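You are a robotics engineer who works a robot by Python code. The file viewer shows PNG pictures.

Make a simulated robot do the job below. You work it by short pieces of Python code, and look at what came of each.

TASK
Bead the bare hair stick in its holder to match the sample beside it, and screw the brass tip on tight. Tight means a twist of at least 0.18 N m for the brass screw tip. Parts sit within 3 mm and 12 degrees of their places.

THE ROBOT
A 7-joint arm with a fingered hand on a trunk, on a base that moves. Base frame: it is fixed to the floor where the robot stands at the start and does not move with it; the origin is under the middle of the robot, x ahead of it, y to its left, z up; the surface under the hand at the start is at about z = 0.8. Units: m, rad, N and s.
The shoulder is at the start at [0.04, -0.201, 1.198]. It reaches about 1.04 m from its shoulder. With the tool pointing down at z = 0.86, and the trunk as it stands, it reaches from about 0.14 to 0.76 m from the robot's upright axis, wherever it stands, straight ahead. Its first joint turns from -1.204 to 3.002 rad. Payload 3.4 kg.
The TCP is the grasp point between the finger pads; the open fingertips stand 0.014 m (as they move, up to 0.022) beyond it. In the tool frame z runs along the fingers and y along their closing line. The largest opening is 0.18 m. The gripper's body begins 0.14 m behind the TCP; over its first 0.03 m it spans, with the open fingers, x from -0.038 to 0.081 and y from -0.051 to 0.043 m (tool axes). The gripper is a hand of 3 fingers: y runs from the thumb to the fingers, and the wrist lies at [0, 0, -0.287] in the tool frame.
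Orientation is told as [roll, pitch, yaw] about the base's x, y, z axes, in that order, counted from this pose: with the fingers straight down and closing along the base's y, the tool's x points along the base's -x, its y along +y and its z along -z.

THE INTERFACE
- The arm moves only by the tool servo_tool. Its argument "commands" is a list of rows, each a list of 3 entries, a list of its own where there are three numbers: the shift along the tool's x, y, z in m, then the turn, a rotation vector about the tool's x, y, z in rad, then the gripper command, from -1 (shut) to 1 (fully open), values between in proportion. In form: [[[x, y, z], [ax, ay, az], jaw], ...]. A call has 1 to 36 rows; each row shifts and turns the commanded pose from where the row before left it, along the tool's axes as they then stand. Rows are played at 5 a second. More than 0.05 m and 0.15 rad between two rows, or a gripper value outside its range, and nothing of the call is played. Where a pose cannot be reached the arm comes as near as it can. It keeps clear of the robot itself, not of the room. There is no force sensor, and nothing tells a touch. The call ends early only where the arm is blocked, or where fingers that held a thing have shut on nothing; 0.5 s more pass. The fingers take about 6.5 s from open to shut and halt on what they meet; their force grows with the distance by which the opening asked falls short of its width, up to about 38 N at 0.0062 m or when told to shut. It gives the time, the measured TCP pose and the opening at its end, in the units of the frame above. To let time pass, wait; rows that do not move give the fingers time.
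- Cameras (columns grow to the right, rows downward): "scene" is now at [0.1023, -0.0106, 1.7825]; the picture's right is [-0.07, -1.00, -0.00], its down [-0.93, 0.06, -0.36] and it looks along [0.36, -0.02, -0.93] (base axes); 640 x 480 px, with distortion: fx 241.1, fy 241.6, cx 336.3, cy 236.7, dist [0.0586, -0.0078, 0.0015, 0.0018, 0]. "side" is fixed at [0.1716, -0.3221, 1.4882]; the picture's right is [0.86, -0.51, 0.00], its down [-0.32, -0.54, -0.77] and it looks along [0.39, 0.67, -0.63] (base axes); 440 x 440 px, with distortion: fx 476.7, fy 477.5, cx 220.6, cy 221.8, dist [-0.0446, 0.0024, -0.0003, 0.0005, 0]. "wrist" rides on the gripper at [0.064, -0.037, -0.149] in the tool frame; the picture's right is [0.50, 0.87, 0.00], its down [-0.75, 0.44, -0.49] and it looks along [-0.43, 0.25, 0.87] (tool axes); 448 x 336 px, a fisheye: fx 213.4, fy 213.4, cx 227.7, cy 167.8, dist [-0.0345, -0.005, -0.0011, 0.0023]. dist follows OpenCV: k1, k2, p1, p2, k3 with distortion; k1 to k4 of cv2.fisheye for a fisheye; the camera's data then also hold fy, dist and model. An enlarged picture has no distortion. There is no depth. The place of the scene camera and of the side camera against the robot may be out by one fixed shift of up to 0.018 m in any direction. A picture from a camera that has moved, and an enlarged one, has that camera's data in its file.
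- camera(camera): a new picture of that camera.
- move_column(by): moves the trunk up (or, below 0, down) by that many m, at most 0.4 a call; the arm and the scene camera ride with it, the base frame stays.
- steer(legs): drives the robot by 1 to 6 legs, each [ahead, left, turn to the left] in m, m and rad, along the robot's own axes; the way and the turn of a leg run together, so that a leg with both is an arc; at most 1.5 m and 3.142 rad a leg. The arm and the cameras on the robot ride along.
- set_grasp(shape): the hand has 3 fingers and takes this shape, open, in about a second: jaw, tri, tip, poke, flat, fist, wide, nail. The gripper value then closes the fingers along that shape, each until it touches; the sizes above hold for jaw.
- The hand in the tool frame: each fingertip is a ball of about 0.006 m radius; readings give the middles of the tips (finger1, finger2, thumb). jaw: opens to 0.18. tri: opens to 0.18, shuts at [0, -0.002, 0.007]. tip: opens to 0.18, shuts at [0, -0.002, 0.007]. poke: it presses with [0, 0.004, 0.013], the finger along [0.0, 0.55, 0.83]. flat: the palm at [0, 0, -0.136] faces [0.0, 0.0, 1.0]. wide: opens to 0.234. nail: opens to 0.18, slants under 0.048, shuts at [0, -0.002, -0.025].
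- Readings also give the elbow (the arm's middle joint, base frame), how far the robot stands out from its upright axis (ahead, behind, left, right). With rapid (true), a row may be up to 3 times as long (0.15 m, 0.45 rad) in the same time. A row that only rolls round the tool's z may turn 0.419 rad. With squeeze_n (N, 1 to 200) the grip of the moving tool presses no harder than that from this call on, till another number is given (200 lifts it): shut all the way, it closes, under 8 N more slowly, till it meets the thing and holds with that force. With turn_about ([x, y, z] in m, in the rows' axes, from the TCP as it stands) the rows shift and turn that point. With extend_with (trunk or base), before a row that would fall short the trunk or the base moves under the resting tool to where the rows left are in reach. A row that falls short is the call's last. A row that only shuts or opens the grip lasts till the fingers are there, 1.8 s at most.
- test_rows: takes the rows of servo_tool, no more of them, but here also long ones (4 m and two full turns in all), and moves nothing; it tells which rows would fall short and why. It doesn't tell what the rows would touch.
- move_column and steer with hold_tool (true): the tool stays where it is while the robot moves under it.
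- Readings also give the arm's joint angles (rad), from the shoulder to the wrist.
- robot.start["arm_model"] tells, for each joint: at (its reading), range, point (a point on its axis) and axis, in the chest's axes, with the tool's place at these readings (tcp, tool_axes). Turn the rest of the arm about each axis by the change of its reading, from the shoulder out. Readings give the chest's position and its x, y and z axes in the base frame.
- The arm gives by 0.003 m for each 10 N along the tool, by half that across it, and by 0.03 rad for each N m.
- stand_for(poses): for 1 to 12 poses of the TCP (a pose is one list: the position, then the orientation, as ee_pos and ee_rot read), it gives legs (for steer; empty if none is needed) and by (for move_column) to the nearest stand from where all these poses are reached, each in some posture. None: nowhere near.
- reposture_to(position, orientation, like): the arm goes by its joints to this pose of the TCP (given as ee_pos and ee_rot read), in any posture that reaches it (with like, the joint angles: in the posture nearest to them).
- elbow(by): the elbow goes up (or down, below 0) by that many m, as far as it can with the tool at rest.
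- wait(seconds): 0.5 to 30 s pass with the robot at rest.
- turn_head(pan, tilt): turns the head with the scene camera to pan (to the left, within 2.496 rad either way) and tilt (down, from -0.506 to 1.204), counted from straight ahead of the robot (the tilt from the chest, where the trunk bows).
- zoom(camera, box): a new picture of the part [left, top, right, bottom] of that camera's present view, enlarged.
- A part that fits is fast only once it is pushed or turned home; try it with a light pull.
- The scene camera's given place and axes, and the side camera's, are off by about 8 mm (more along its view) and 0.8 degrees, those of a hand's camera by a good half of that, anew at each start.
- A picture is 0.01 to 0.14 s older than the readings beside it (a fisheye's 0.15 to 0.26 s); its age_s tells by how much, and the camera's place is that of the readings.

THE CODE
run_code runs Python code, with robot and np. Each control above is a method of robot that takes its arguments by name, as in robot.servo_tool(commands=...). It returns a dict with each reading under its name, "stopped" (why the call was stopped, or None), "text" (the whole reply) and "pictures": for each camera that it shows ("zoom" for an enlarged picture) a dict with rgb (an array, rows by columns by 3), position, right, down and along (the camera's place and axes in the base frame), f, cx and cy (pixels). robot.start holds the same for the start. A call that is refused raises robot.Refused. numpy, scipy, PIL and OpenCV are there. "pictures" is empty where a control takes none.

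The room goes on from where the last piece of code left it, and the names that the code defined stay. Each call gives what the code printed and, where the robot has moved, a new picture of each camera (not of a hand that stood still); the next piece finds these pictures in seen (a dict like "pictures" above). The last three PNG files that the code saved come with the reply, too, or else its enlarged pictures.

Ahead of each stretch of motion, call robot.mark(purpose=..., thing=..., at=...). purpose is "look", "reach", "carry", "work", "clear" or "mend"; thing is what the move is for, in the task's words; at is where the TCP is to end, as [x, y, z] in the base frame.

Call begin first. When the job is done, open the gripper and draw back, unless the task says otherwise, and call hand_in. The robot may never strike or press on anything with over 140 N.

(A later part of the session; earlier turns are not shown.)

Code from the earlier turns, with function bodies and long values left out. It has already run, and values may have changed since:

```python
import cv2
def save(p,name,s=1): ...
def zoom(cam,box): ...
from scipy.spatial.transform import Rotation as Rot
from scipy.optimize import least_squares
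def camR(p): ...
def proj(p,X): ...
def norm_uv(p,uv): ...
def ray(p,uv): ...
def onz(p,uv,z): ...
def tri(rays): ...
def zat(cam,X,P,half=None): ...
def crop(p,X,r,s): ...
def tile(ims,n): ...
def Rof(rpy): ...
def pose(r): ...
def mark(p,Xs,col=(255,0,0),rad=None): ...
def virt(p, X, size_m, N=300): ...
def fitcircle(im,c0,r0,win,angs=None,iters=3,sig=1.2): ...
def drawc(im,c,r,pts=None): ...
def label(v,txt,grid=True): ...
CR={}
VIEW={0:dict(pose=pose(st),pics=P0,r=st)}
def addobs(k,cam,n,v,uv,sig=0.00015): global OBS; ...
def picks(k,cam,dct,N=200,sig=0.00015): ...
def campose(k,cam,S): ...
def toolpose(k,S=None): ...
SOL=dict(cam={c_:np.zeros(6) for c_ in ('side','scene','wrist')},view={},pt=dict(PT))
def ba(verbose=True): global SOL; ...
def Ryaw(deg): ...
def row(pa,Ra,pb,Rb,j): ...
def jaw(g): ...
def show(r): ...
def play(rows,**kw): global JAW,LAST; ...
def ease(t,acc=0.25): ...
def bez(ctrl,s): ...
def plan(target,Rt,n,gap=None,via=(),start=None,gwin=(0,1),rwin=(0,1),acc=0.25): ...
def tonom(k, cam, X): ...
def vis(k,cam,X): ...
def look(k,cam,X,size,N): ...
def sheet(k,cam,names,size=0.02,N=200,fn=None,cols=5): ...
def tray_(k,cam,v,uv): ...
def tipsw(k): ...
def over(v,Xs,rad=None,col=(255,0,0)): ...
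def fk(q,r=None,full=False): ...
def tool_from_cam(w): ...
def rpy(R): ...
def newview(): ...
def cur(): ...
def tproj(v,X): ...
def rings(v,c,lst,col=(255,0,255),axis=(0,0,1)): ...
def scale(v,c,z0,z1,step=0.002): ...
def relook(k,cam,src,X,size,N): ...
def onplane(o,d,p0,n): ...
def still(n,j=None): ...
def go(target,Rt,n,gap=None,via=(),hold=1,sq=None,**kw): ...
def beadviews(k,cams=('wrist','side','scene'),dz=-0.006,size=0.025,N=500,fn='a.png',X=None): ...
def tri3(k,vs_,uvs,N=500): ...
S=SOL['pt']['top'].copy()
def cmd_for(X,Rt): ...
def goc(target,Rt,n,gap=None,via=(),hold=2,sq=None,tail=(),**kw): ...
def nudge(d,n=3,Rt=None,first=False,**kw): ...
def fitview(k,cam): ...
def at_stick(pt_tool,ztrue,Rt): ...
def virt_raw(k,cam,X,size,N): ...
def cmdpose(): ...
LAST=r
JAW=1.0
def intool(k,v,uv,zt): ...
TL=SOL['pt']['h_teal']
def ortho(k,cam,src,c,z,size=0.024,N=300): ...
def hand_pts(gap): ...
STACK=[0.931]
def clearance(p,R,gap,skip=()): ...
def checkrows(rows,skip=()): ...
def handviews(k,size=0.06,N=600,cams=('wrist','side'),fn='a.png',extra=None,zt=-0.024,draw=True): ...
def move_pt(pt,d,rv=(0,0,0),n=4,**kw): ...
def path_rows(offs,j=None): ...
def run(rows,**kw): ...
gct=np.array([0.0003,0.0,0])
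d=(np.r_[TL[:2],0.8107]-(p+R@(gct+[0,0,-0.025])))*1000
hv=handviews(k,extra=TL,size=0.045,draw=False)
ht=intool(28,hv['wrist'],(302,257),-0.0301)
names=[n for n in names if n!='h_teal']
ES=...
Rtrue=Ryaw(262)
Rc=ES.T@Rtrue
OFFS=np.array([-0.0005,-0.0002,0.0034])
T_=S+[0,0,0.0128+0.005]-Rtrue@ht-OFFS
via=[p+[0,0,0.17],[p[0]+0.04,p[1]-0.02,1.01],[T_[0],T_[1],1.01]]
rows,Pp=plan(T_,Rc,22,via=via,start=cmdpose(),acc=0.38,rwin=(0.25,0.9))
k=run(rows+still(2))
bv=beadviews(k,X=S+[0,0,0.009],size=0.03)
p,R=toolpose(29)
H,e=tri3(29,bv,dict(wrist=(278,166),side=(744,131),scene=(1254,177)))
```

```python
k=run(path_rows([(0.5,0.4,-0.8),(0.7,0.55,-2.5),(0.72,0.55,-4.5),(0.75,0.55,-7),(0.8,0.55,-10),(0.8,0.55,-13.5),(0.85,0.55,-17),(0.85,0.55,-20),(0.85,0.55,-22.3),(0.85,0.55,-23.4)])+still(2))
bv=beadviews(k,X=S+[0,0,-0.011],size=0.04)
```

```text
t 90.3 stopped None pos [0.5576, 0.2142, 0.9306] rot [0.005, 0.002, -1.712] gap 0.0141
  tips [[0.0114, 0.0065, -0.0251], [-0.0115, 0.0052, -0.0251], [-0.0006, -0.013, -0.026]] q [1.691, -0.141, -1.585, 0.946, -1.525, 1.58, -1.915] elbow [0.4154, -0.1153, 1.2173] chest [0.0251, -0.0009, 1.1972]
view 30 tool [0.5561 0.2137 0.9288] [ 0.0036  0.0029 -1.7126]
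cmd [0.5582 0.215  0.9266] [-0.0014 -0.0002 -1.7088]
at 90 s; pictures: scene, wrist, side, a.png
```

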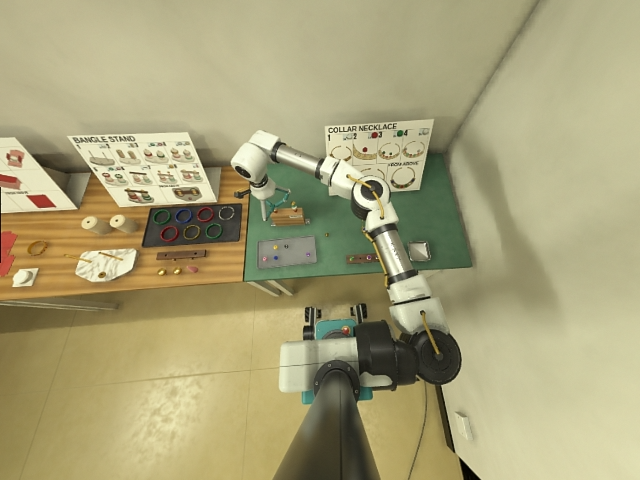

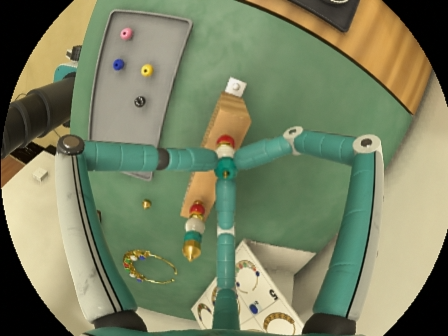

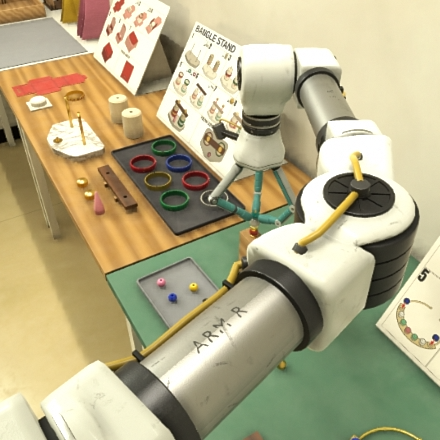

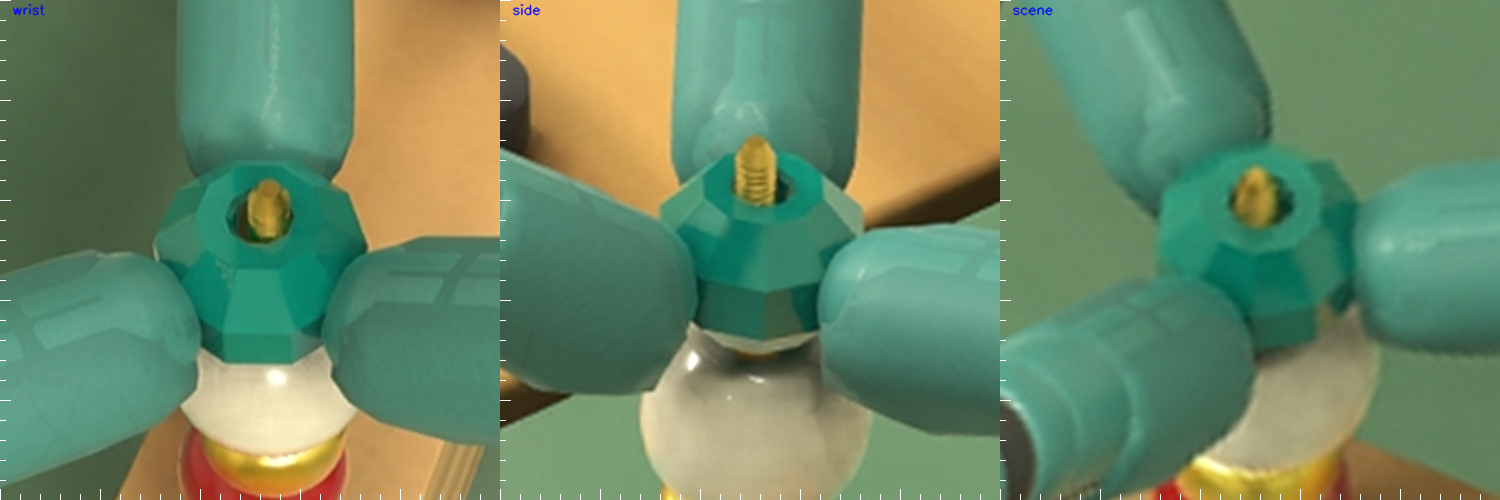

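```python
TP=SOL['pt']['tiptop']
v1=look(30,'side',TP-[0,0,0.011],0.025,600); v2=relook(20,'wrist',CR[20,'wrist','tiptop']['src'],TP-[0,0,0.011],0.025,600); v3=relook(27,'wrist',CR[27,'wrist','tiptop']['src'],TP-[0,0,0.011],0.025,600)
ims=[]
for v in (v1,v2,v3):
    im=np.ascontiguousarray(scale(v,TP,0.798,0.82)['rgb'])
    for az in range(0,360,10):
        X=np.r_[TP[:2]+0.0082*np.array([np.cos(np.radians(az)),np.sin(np.radians(az))]),0.799]
        if (X-TP)[:2]@(campose(v['k'],v['cam'],SOL)[0]-TP)[:2]>0:
            x,y=tproj(v,X)[0]; cv2.circle(im,(int(x),int(y)),2,(255,0,255),-1); cv2.putText(im,str(az),(int(x-10),int(y+14)),cv2.FONT_HERSHEY_SIMPLEX,0.35,(255,255,255),1,cv2.LINE_AA)
    ims.append(im)
save(tile(ims,3),'a.png')
```

```text
at 90 s; pictures: a.png
```

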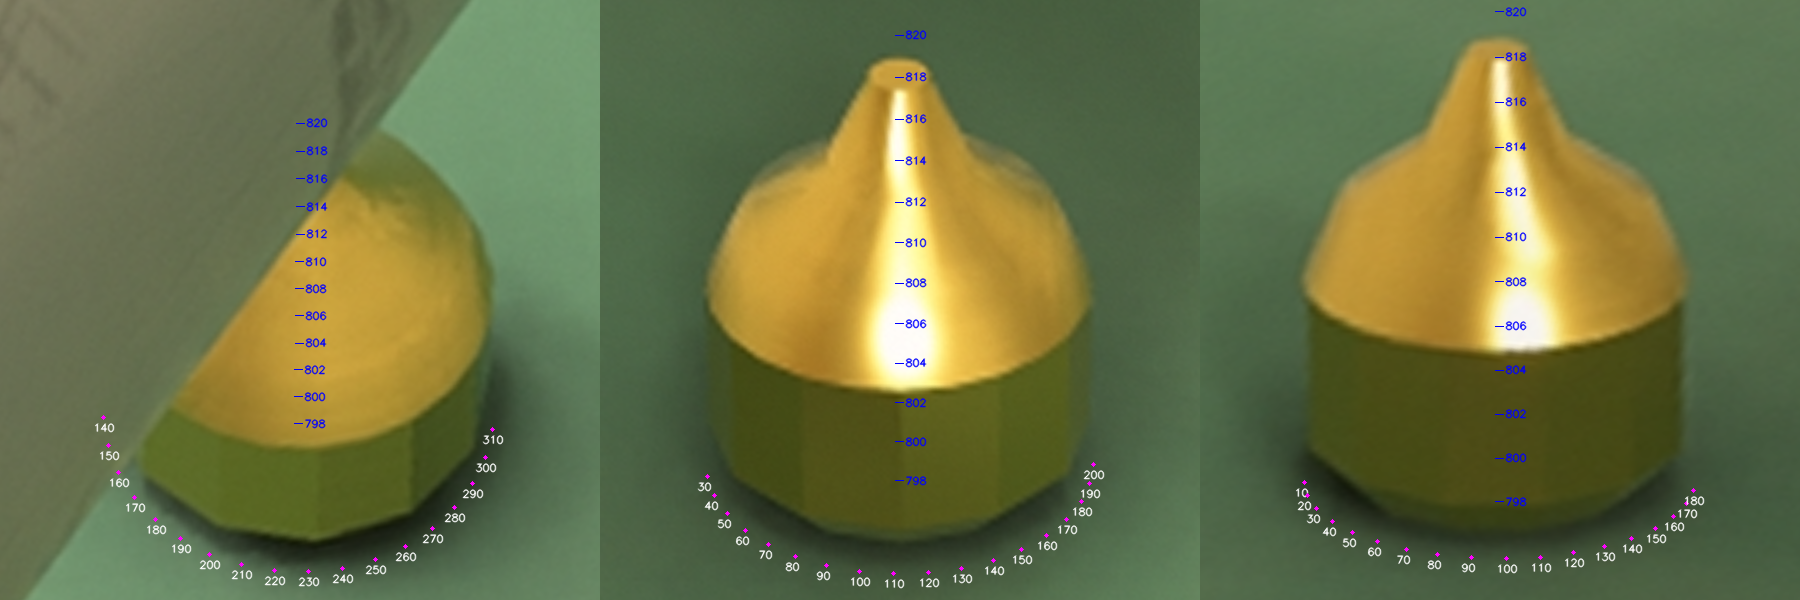

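```python
STACK[0]=0.9605
SK=('h_white','h_teal')
Rp=Ryaw(277.5); OFF=np.array([-0.001,-0.0008,0.003])
Tp=np.r_[TP[:2],0.7812]-Rp@gct-OFF; Th=Tp+[0,0,0.018]
robot.mark(purpose='clear',thing='teal faceted bead',at=[float(S[0]),float(S[1]),0.929])
r=play(path_rows([(-0.6,-0.1,-0.6)])+still(1,jaw(0.027)))
p,R=cmdpose()
via=[p+[0,0,0.08],p+[-0.05,-0.02,0.085],[Th[0]-0.01,Th[1],0.98],[Th[0],Th[1],0.90]]
rows,Pp=plan(Th,Rp,20,via=via,start=cmdpose(),rwin=(0.2,0.9)); checkrows(rows,skip=SK)
```

```text
t 91.6 stopped None pos [0.557, 0.2138, 0.9302] rot [0.005, 0.002, -1.712] gap 0.0266
  tips [[0.0163, 0.0095, -0.0237], [-0.0166, 0.0088, -0.0245], [-0.0005, -0.0198, -0.0244]] q [1.689, -0.141, -1.587, 0.949, -1.525, 1.578, -1.911] elbow [0.4172, -0.1165, 1.2131] chest [0.0251, -0.0009, 1.1972]
{'stick': np.float64(2.1), 'sample': np.float64(15.1), 'holder': np.float64(25.2), 'h_pink': np.float64(198.5), 'h_yellow': np.float64(160.0), 'h_blue': np.float64(183.6), 'h_black': np.float64(124.3), 'h_purple': np.float64(89.1), 'tiptop': np.float64(4.9)} max step 0.0253 0.026
at 92 s; pictures: scene, wrist, side
```

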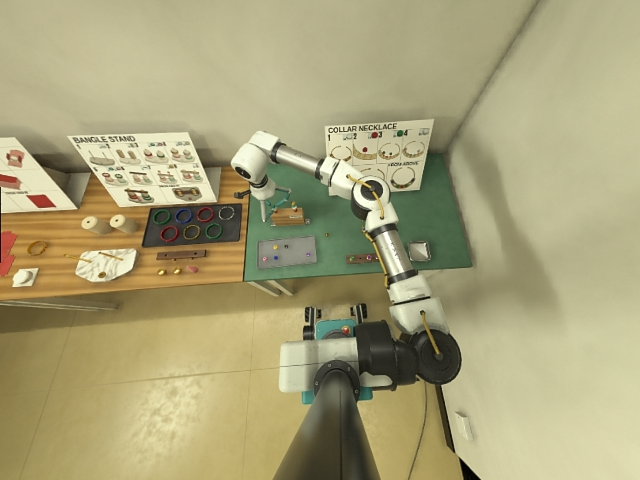

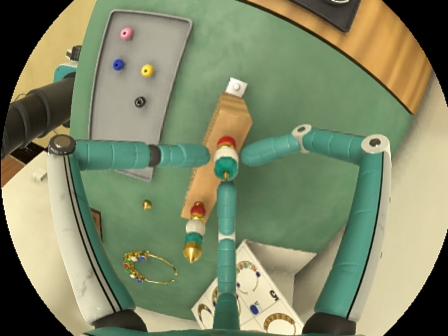

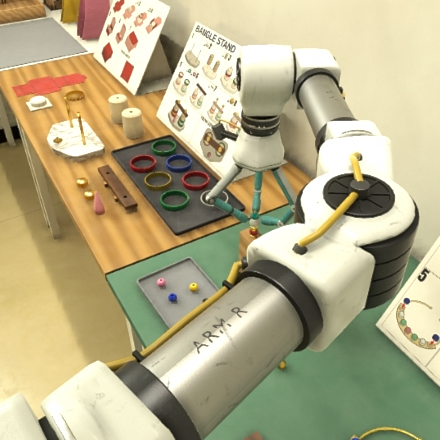

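```python
robot.mark(purpose='reach',thing='brass screw tip',at=[float(x) for x in Tp+OFF])
k=run(rows+still(2))
hv=handviews(k,extra=TP)
sheet(k,'wrist',names)
save(tile([label(scale(look(k,c_,X-[0,0,0.03],0.08,600),X,0.904,0.98,0.004),c_) for c_ in ('side','scene') for X in (S,np.r_[SOL['pt']['stop'][:2],S[2]])],2),'b.png')
```

```text
t 96.6 stopped None pos [0.4854, 0.0134, 0.7994] rot [-0.001, 0.002, -1.439] gap 0.0266
  tips [[0.0163, 0.0095, -0.0237], [-0.0166, 0.0088, -0.0245], [-0.0005, -0.0198, -0.0244]] q [1.503, 0.415, -1.665, 1.646, -1.71, 1.433, -2.026] elbow [0.404, -0.326, 1.1454] chest [0.0253, -0.0024, 1.197]
view 31 tool [0.4845 0.0144 0.7988] [-0.0051  0.001  -1.4413]
cmd [0.4853 0.0149 0.7962] [ 0.      0.     -1.4399]
at 97 s; pictures: scene, wrist, side, a.png, wrist.png, b.png
```

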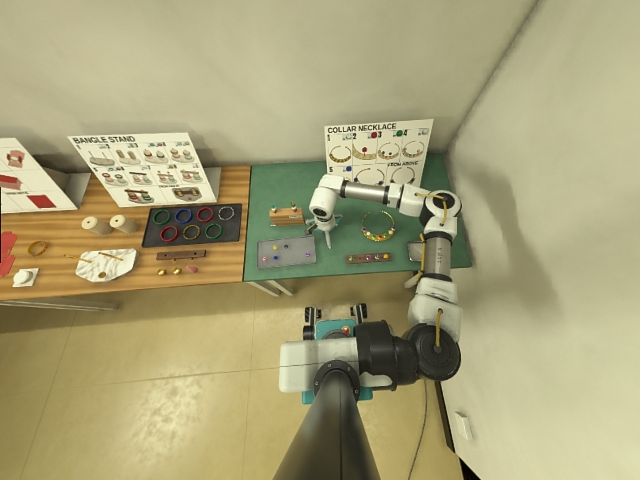

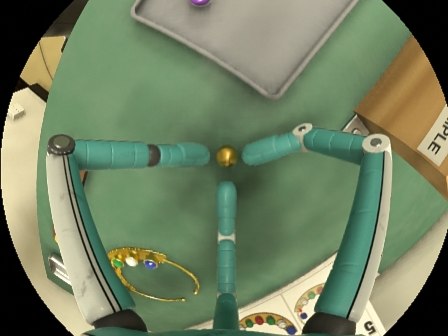

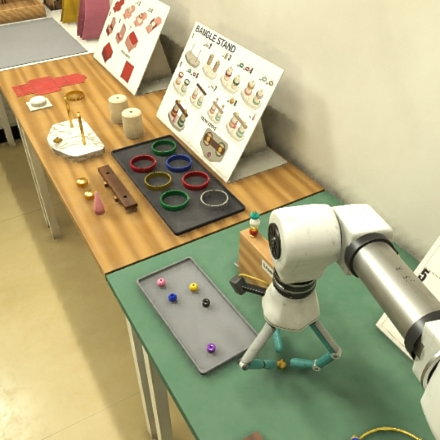

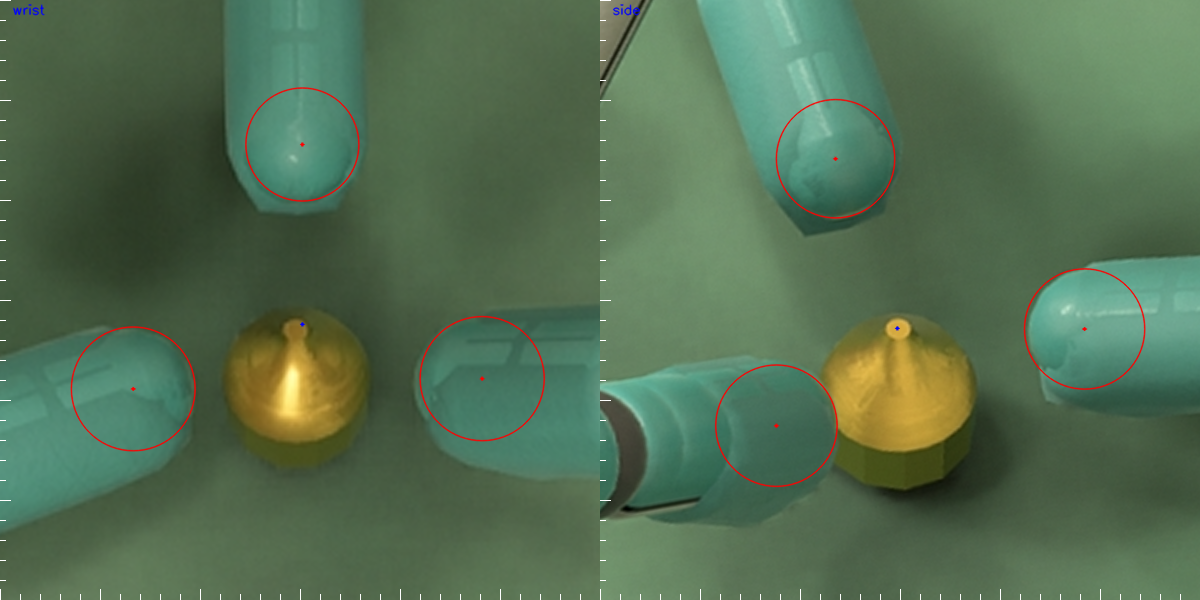

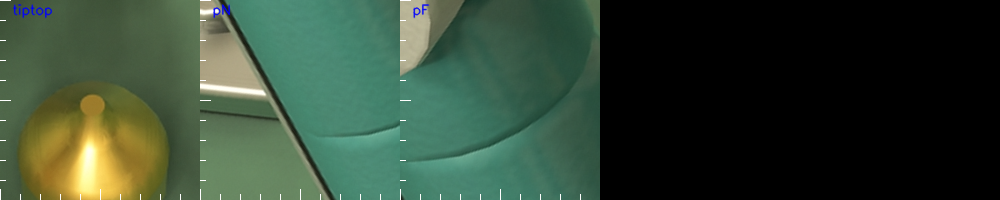

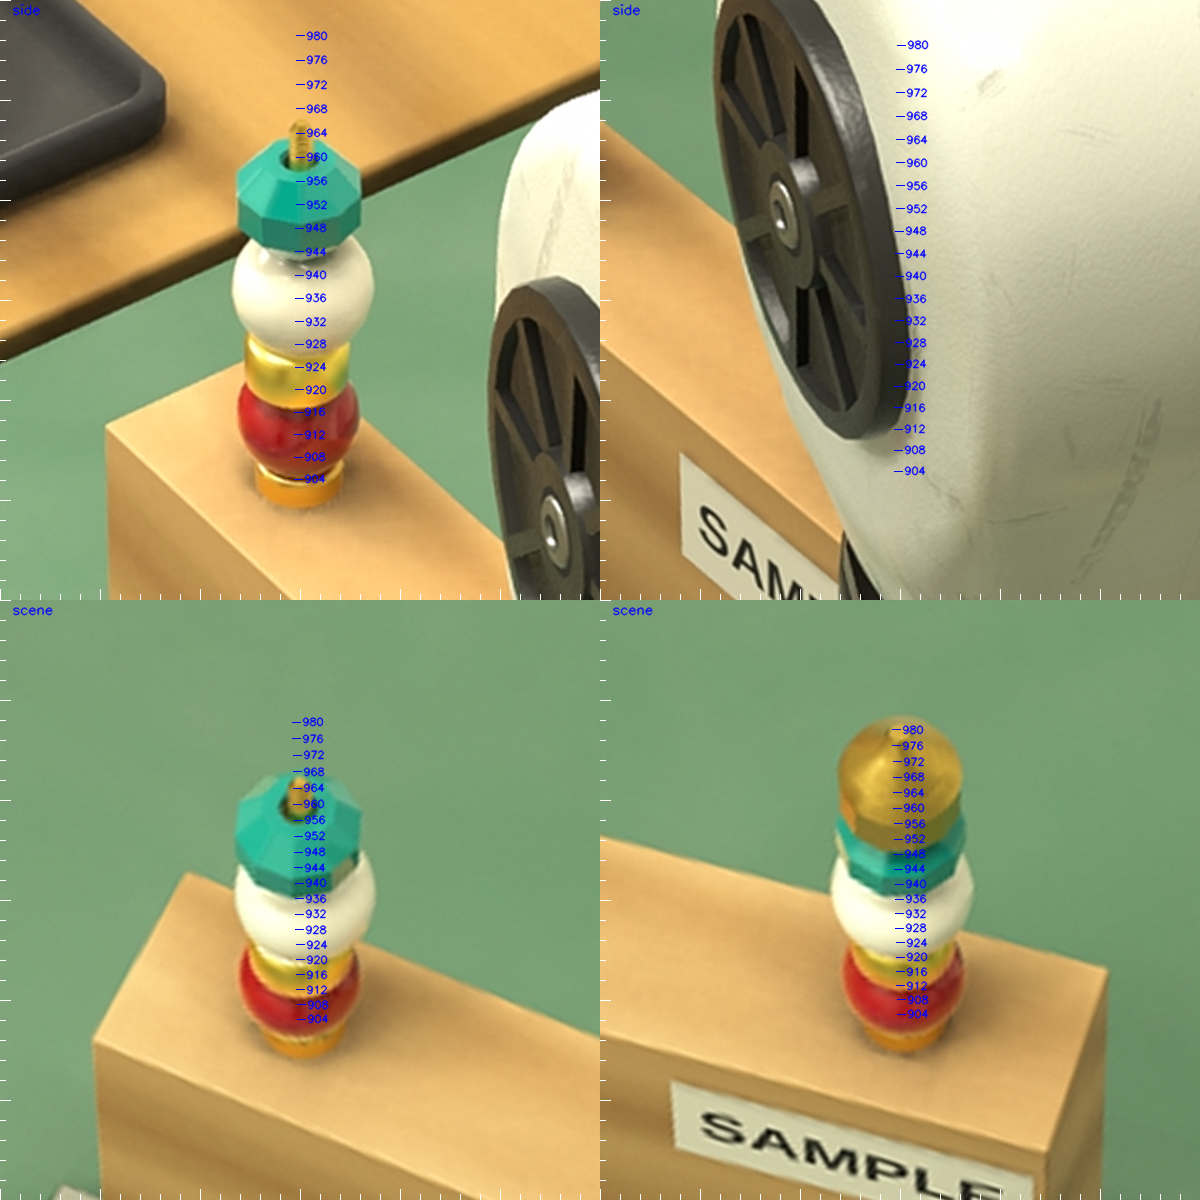

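```python
picks(31,'wrist',dict(tiptop=(92,104)))
fitview(31,'wrist'); p,R=toolpose(31); print(p,rpy(R),'true-cmd',(p-cmdpose()[0])*1000)
d=(np.r_[TP[:2],0.8060]-(p+R@(gct+[0,0,-0.025])))*1000; print(d)
assert np.abs(d[:2]).max()<2.5 and -19.5<d[2]<-16
k=nudge(d,6,first=True,gap=0.0235,gwin=(0.6,1),hold=1,tail=still(1,-1),sq=5)
hv=handviews(k,extra=TP,size=0.045,draw=False)
```

```text
fit 31 wrist [-0.3615 -0.7499  0.1937  0.0849 -0.0428  0.0009] res [0.1]
[0.4841 0.0136 0.799 ] [-0.0051  0.0011 -1.4413] true-cmd [-1.2113 -1.2644  2.8428]
[  0.0816   0.4744 -18.0428]
t 99.1 stopped None pos [0.4853, 0.016, 0.7814] rot [-0.001, 0.002, -1.439] gap 0.0135
  tips [[0.0104, 0.0059, -0.0257], [-0.0097, 0.0053, -0.0256], [0.0004, -0.0121, -0.0264]] q [1.478, 0.408, -1.679, 1.628, -1.733, 1.41, -2.03] elbow [0.3998, -0.3228, 1.1318] chest [0.0252, -0.0025, 1.197]
view 32 tool [0.4828 0.0152 0.7807] [-0.0032  0.0018 -1.4403]
cmd [0.4854 0.0153 0.7782]
at 99 s; pictures: scene, wrist, side, a.png
```

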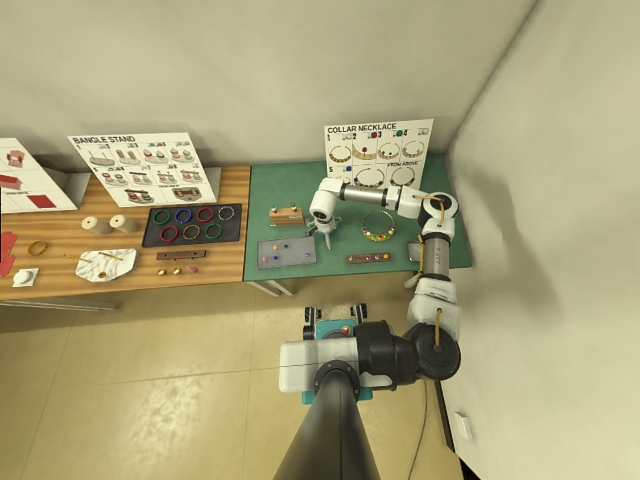

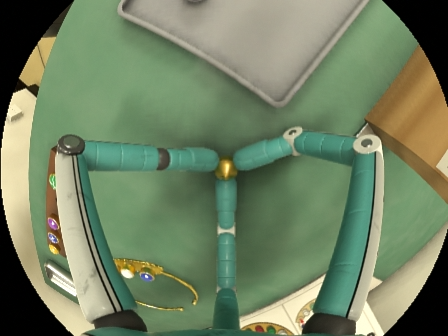

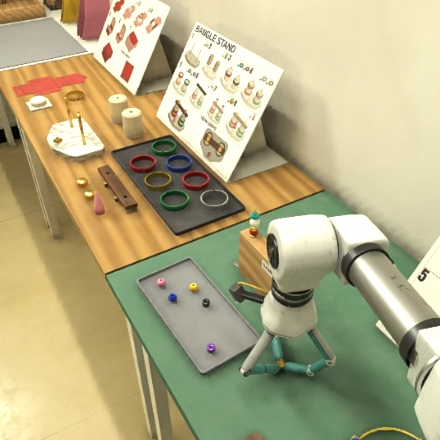

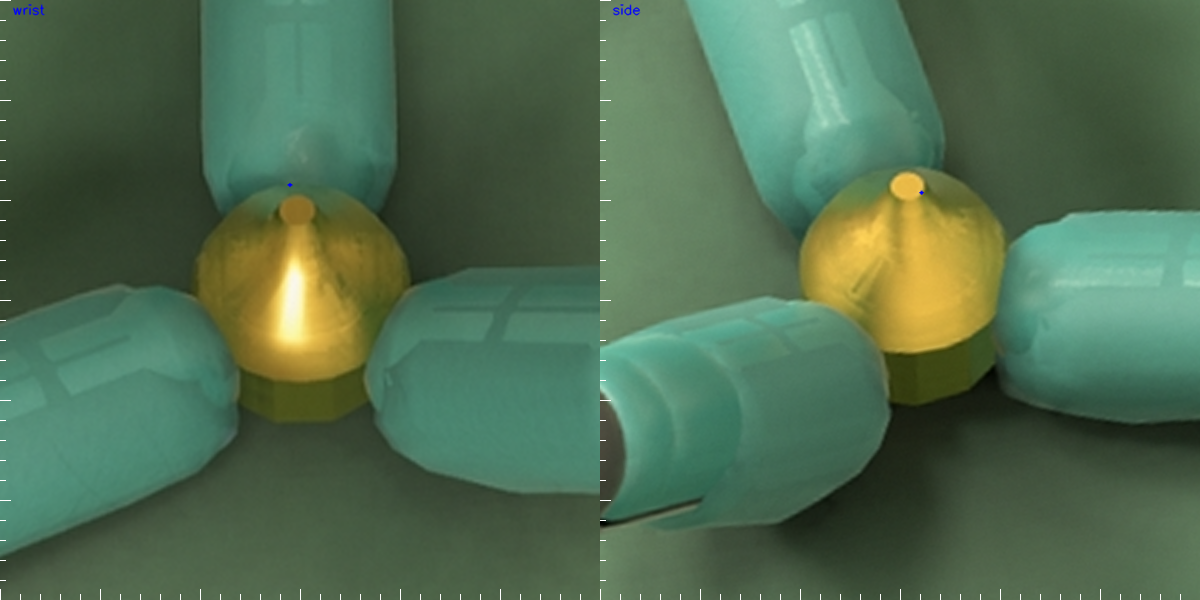

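```python
names=[n for n in names if n!='tiptop']
tt=intool(32,hv['wrist'],(297,210),-0.0372); print(tt*1000)
bt=intool(32,hv['wrist'],(302,287),-0.0265); print(bt*1000)
Rtrue=Ryaw(272); Rc=Rot.from_rotvec([0,-0.003,0]).as_matrix()@Rtrue
OFFS=np.array([-0.0005,-0.001,0.003])
T_=S+[0,0,0.0085+0.005]-Rtrue@bt-OFFS
p,R=cmdpose()
via=[p+[0,0,0.16],[p[0]-0.01,p[1]+0.05,1.01],[T_[0]-0.04,T_[1]-0.02,1.01],[T_[0],T_[1],1.0]]
rows,Pp=plan(T_,Rc,24,via=via,start=cmdpose(),acc=0.4,rwin=(0.25,0.9)); checkrows(rows,skip=SK+('tiptop',))
robot.mark(purpose='carry',thing='brass screw tip',at=[float(S[0]),float(S[1]),0.945])
k=run(rows+still(2))
bv=beadviews(k,X=S+[0,0,0.010],size=0.032,N=600)
sheet(k,'wrist',names)
```

```text
[  0.5098  -0.1346 -37.2   ]
[  0.2429  -0.3544 -26.5   ]
{'stick': np.float64(8.6), 'sample': np.float64(31.7), 'holder': np.float64(25.9), 'h_pink': np.float64(207.2), 'h_yellow': np.float64(156.9), 'h_blue': np.float64(171.9), 'h_black': np.float64(120.4), 'h_purple': np.float64(84.9)} max step 0.0269 0.01
t 104.6 stopped None pos [0.5574, 0.2139, 0.9526] rot [0.001, -0.005, -1.537] gap 0.0139
  tips [[0.0118, 0.006, -0.0244], [-0.0097, 0.0053, -0.0256], [0.0002, -0.0136, -0.0261]] q [1.714, -0.148, -1.557, 0.932, -1.522, 1.618, -2.094] elbow [0.4142, -0.1128, 1.2267] chest [0.0252, -0.0007, 1.1975]
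view 33 tool [0.5555 0.2157 0.9518] [ 0.0006 -0.0024 -1.537 ]
cmd [0.5576 0.215  0.9497] [ 0.003  -0.0001 -1.5359]
at 105 s; pictures: scene, wrist, side, a.png, wrist.png
```

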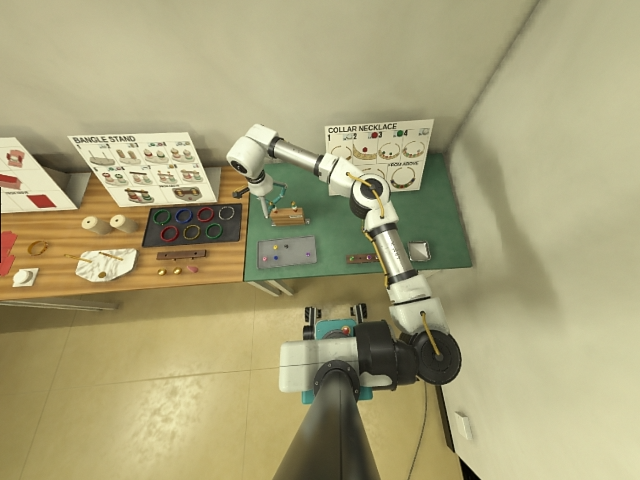

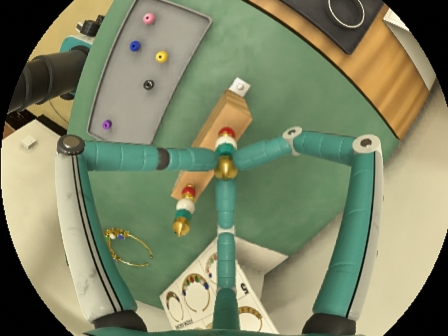

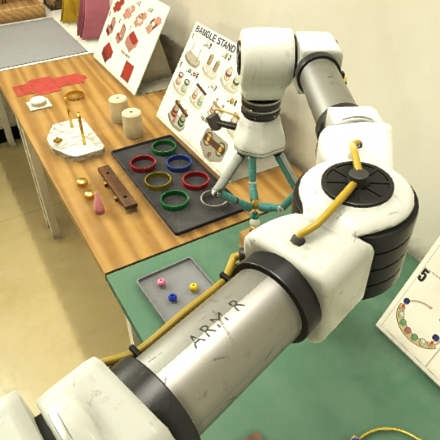

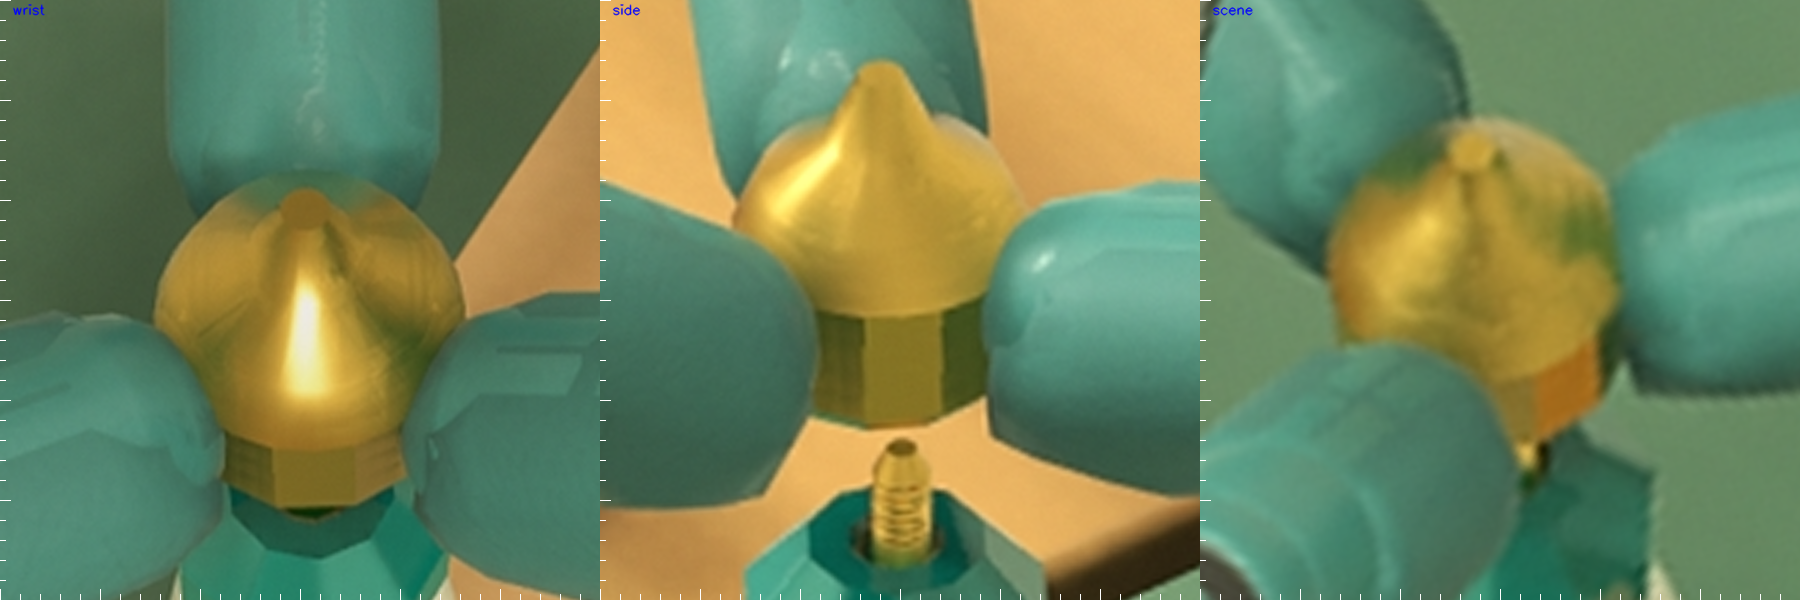

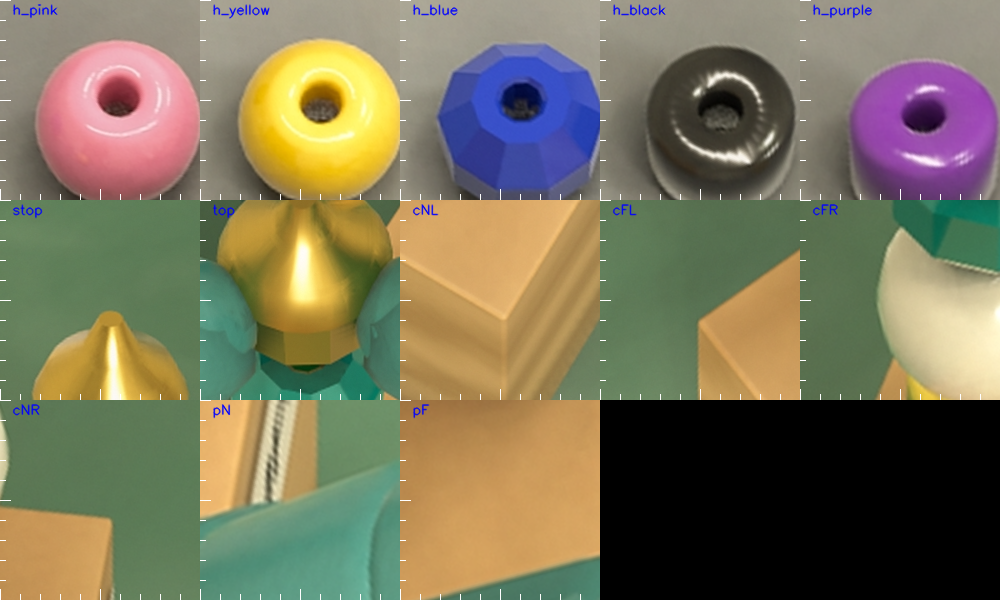

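```python
picks(33,'wrist',dict(h_pink=(120,96),h_yellow=(321,101),h_blue=(522,100),h_black=(720,110),h_purple=(923,115),stop=(110,319),cNL=(505,320),cFL=(698,322),cNR=(112,519)))
fitview(33,'wrist'); p,R=toolpose(33); print(p,rpy(R),'true-cmd',(p-cmdpose()[0])*1000, Rot.from_matrix(R@cmdpose()[1].T).as_rotvec())
def fit_tip(k,vs_,obs,N=600,top0=None):
    # obs: cam -> list of (kind, az, uv)
    def model(x,kind,az):
        Rr=Rot.from_rotvec([x[3],x[4],0]).as_matrix(); a=np.radians(az)+x[5]
        if kind=='t': return x[:3]
        return x[:3]+Rr@np.array([x[6]*np.cos(a),x[6]*np.sin(a),-x[7] if kind=='u' else -x[8]])
    def res(x):
        out=[(x[6:9]-[0.008,0.0107,0.0179])/0.0002]
        for i,(cam,l) in enumerate(obs.items()):
            sh=x[9+3*i:12+3*i]; out.append(sh/(0.00005 if cam=='side' else 0.0002))
            for kind,az,uv in l:
                o,d=tray_(k,cam,vs_[cam],(uv[0]%N,uv[1]%N)); out.append(np.cross(model(x,kind,az)+sh-o,d)/0.0001)
        return np.concatenate(out)
    s=least_squares(res,np.r_[S+[0,0,0.02],0,0,0,0.008,0.0107,0.0179,np.zeros(3*len(obs))],x_scale=0.001)
    x=s.x; ax=Rot.from_rotvec([x[3],x[4],0]).apply([0,0,1.])
    print('top-S',(x[:3]-S)*1000,'tilt deg',np.degrees(x[3:6]),'dims',x[6:9]*1000,'mouth-S',(x[:3]-ax*0.019-S)*1000,'rms',np.sqrt(np.mean(s.fun**2)))
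    return x[:3],ax
top,ax=fit_tip(33,bv,dict(wrist=[('t',0,(303,209)),('u',107,(272,446)),('u',137,(355,445)),('l',107,(273,504)),('l',137,(356,504))],
 side=[('t',0,(880,72)),('u',227,(864,317)),('u',257,(941,310)),('l',227,(866,428)),('l',257,(941,423))],
 scene=[('t',0,(1470,153)),('u',227,(1532,378)),('u',257,(1594,345)),('l',227,(1537,436)),('l',257,(1598,402))]))
print(ax,R.T@ax,R.T@(top-p)*1000,R.T@(top-ax*0.019-p)*1000)
print(tproj(bv['side'],S))
```

```text
fit 33 wrist [ 1.3786 -1.2967  1.0783 -1.905   1.2186  2.1891] res [1.4 0.3 0.5 0.9 0.6 1.1 1.3 1.8 1. ]
[0.5569 0.2144 0.9529] [-0.0006 -0.0042 -1.5348] true-cmd [-0.6276 -0.5159  3.1168] [-0.0043  0.0035  0.001 ]
top-S [-0.5238  1.2109 24.6839] tilt deg [-1.7686  0.0024  0.2154] dims [ 7.8129 10.6645 17.5486] mouth-S [-0.5246  0.6245  5.6929] rms 1.2344473901900253
[0.     0.0309 0.9995] [ 0.0266  0.0005 -0.9996] [  0.8242  -0.7484 -37.5704] [  0.3189  -0.7579 -18.5771]
[[298.7303 447.2358]]
at 105 s; pictures: none, as the robot has not moved
```

```python
mt=R.T@(top-ax*0.019-p); tt=R.T@(top-p)
pc,Rc=cmdpose(); Rn=Rot.from_rotvec([0.005,0,0]).as_matrix()@Rc
tgt=pc+Rc@mt+np.array([0.5,-0.65,-8.0])/1000-Rn@mt
k=goc(tgt,Rn,7,via=[np.r_[tgt[:2],pc[2]]]*3,rwin=(0,0.5))
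bv=beadviews(k,X=S+[0,0,0.004],size=0.032,N=600)
sheet(k,'wrist',names)
```

```text
t 106.4 stopped None pos [0.5571, 0.2157, 0.9458] rot [0.005, 0.008, -1.537] gap 0.0139
  tips [[0.0118, 0.006, -0.0244], [-0.0097, 0.0053, -0.0256], [0.0002, -0.0136, -0.0261]] q [1.702, -0.14, -1.559, 0.942, -1.525, 1.602, -2.094] elbow [0.4165, -0.1153, 1.2183] chest [0.0251, -0.0007, 1.1975]
view 34 tool [0.5573 0.2162 0.9455] [ 0.0019  0.0092 -1.5349]
cmd [0.5581 0.2144 0.9417]
at 106 s; pictures: scene, wrist, side, a.png, wrist.png
```

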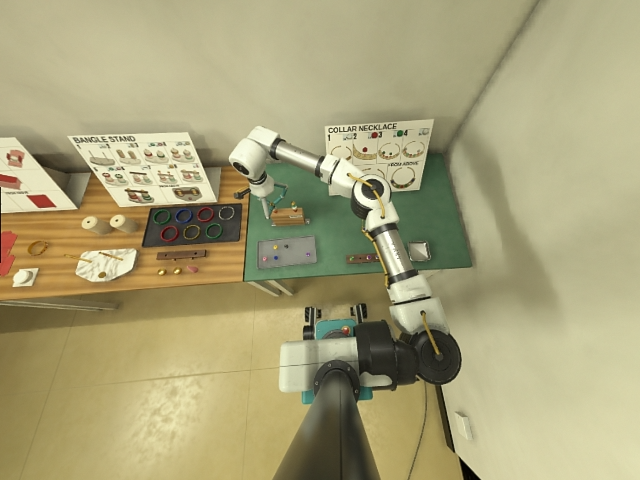

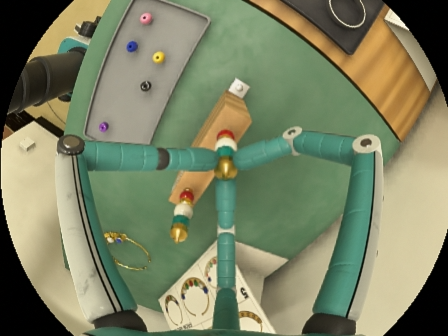

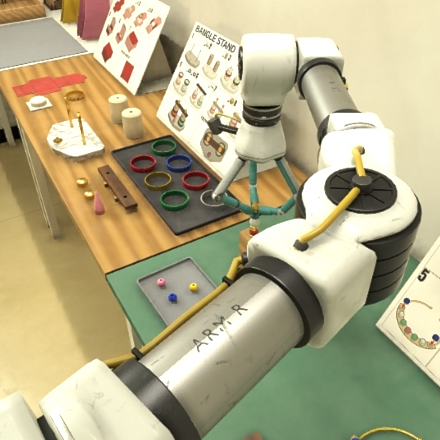

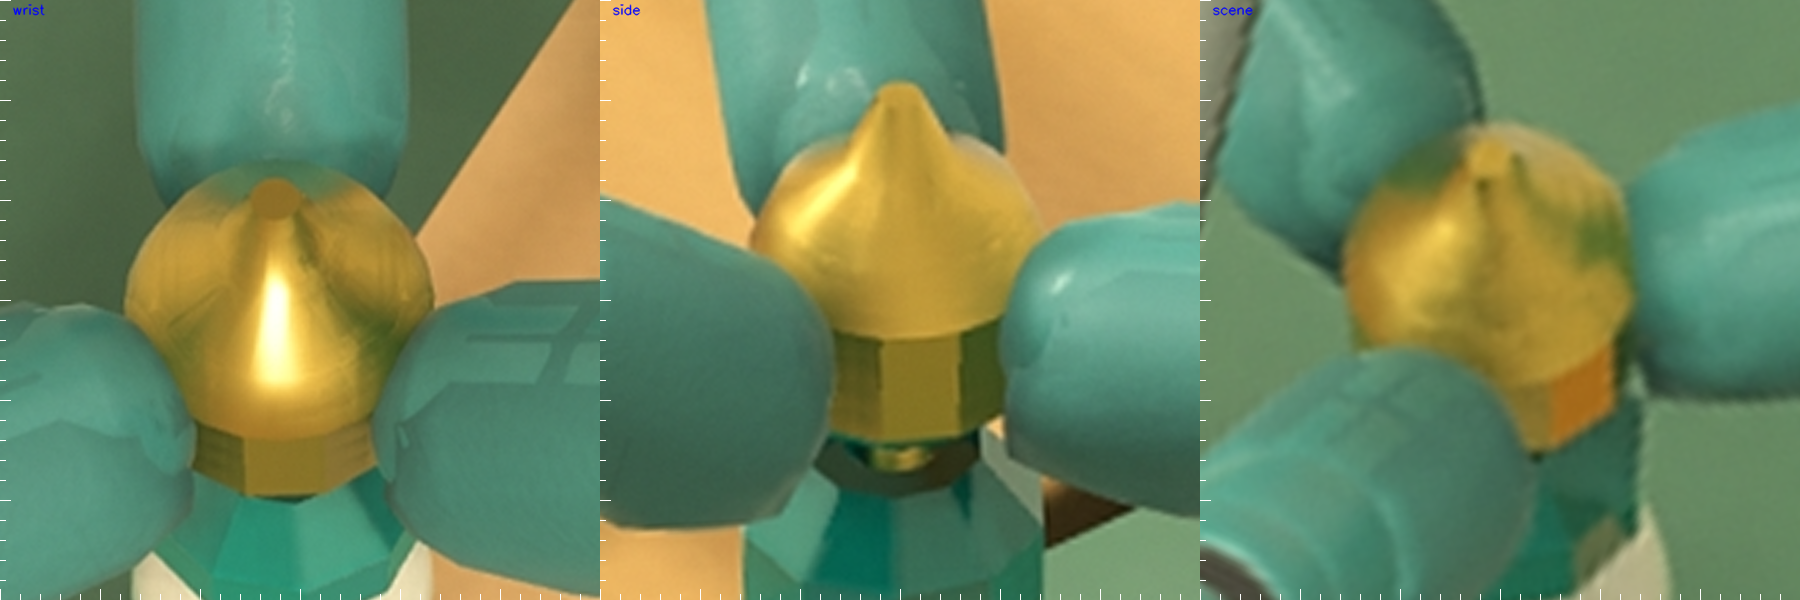

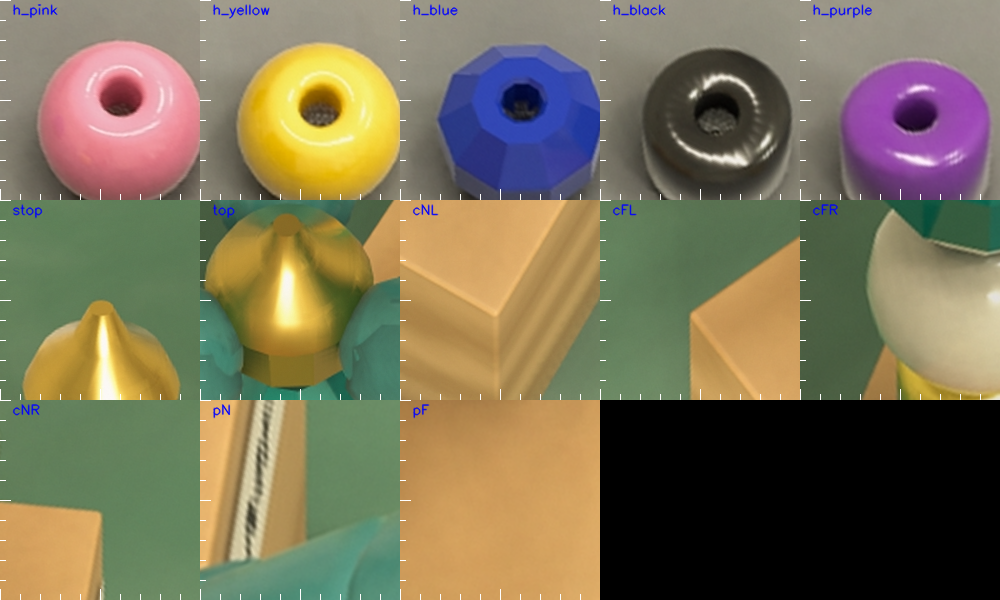

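```python
picks(34,'wrist',dict(h_pink=(121,96),h_yellow=(320,105),h_blue=(522,100),h_black=(717,114),h_purple=(915,114),stop=(101,308),cNL=(497,316),cFL=(690,316),cNR=(102,513)))
fitview(34,'wrist'); p,R=toolpose(34); print(p,rpy(R),'true-cmd',(p-cmdpose()[0])*1000, Rot.from_matrix(R@cmdpose()[1].T).as_rotvec())
top,ax=fit_tip(34,bv,dict(wrist=[('t',0,(273,199)),('u',107,(243,437)),('u',137,(324,436)),('l',107,(244,495)),('l',137,(325,494))],
 side=[('t',0,(898,93)),('u',227,(881,338)),('u',257,(958,332)),('l',227,(883,443)),('l',257,(958,437))],
 scene=[('t',0,(1488,158)),('u',227,(1549,381)),('u',257,(1612,345)),('l',227,(1555,446)),('l',257,(1615,409))]))
print(R.T@ax,R.T@(top-p)*1000,R.T@(top-ax*0.019-p)*1000)
print([l for l in LAST['text'].split('\n') if 'allow' in l])
```

```text
fit 34 wrist [ 0.6518 -1.6812 -0.3562 -3.4309  1.8981  0.0307] res [1.  0.3 1.4 1.8 0.1 1.4 1.3 2.5 0.8]
[0.558  0.2145 0.9451] [-0.0001  0.0059 -1.5349] true-cmd [-0.0975  0.0796  3.392 ] [0.0009 0.0033 0.001 ]
top-S [ 0.4586  0.9032 17.2056] tilt deg [-1.3833  0.0049  0.1703] dims [ 7.8833 10.6226 17.4857] mouth-S [ 0.457   0.4445 -1.7889] rms 0.6609776545730581
[ 0.03    0.0008 -0.9995] [  0.8619  -0.7894 -37.8103] [  0.292   -0.8048 -18.8189]
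["joints allow a turn about the tool's z of: [5.061, -0.873]"]
at 106 s; pictures: none, as the robot has not moved
```

```python
mt=np.array([0.0003,-0.0006,-0.0195])
def turn_rows(deg,n,dz=0,dxy=(0,0),pt=None,j=None,acc=0.25,start=None):
    # clockwise from above for deg>0, about the upright through the tool point pt
    pt=mt if pt is None else pt
    p,R=start or cmdpose(); c0=p+R@pt; s=ease(np.arange(n+1)/n,acc); axis=R[:,2]*1.0
    Rs_=[Rot.from_rotvec(axis*np.radians(deg)*x).as_matrix()@R for x in s]
    Ps=[c0+np.r_[dxy,dz]/1000*x-Rx@pt for x,Rx in zip(s,Rs_)]
    return [row(Ps[i],Rs_[i],Ps[i+1],Rs_[i+1],JAW if j is None else j) for i in range(n)]
OFF=np.array([-0.0005,-0.0003,0.0033]); STACK[0]=0.9
checkrows(turn_rows(290,40,dz=-5,j=jaw(0.027)),skip=SK+('tiptop',))
robot.mark(purpose='work',thing='brass screw tip',at=[float(S[0]),float(S[1]),0.941])
rows=path_rows([(-0.2,-0.2,-0.5),(-0.3,-0.3,-1.0)])+turn_rows(120,10,dz=-0.6)+still(2)
k=run(rows)
bv=beadviews(k,X=S+[0,0,0.004],size=0.032,N=600)
sheet(k,'wrist',names)
```

```text
{'stick': np.float64(9.0), 'sample': np.float64(7.0), 'holder': np.float64(53.9), 'h_pink': np.float64(188.6), 'h_yellow': np.float64(162.0), 'h_blue': np.float64(182.7), 'h_black': np.float64(164.6), 'h_purple': np.float64(202.2)} max step 0.0002 0.169
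t 109.6 stopped None pos [0.5566, 0.2137, 0.9454] rot [-0.008, 0.003, 2.653] gap 0.0138
  tips [[0.0103, 0.0065, -0.0264], [-0.0107, 0.0049, -0.0259], [0.0002, -0.0136, -0.0261]] q [1.712, -0.134, -1.581, 0.96, -1.508, 1.585, 0.012] elbow [0.4173, -0.1183, 1.2225] chest [0.0253, -0.0008, 1.1975]
view 35 tool [0.5551 0.2145 0.9422] [-0.0104  0.0059  2.651 ]
cmd [0.5566 0.214  0.9401] [-0.0058  0.0003  2.6529]
at 110 s; pictures: scene, wrist, side, a.png, wrist.png
```

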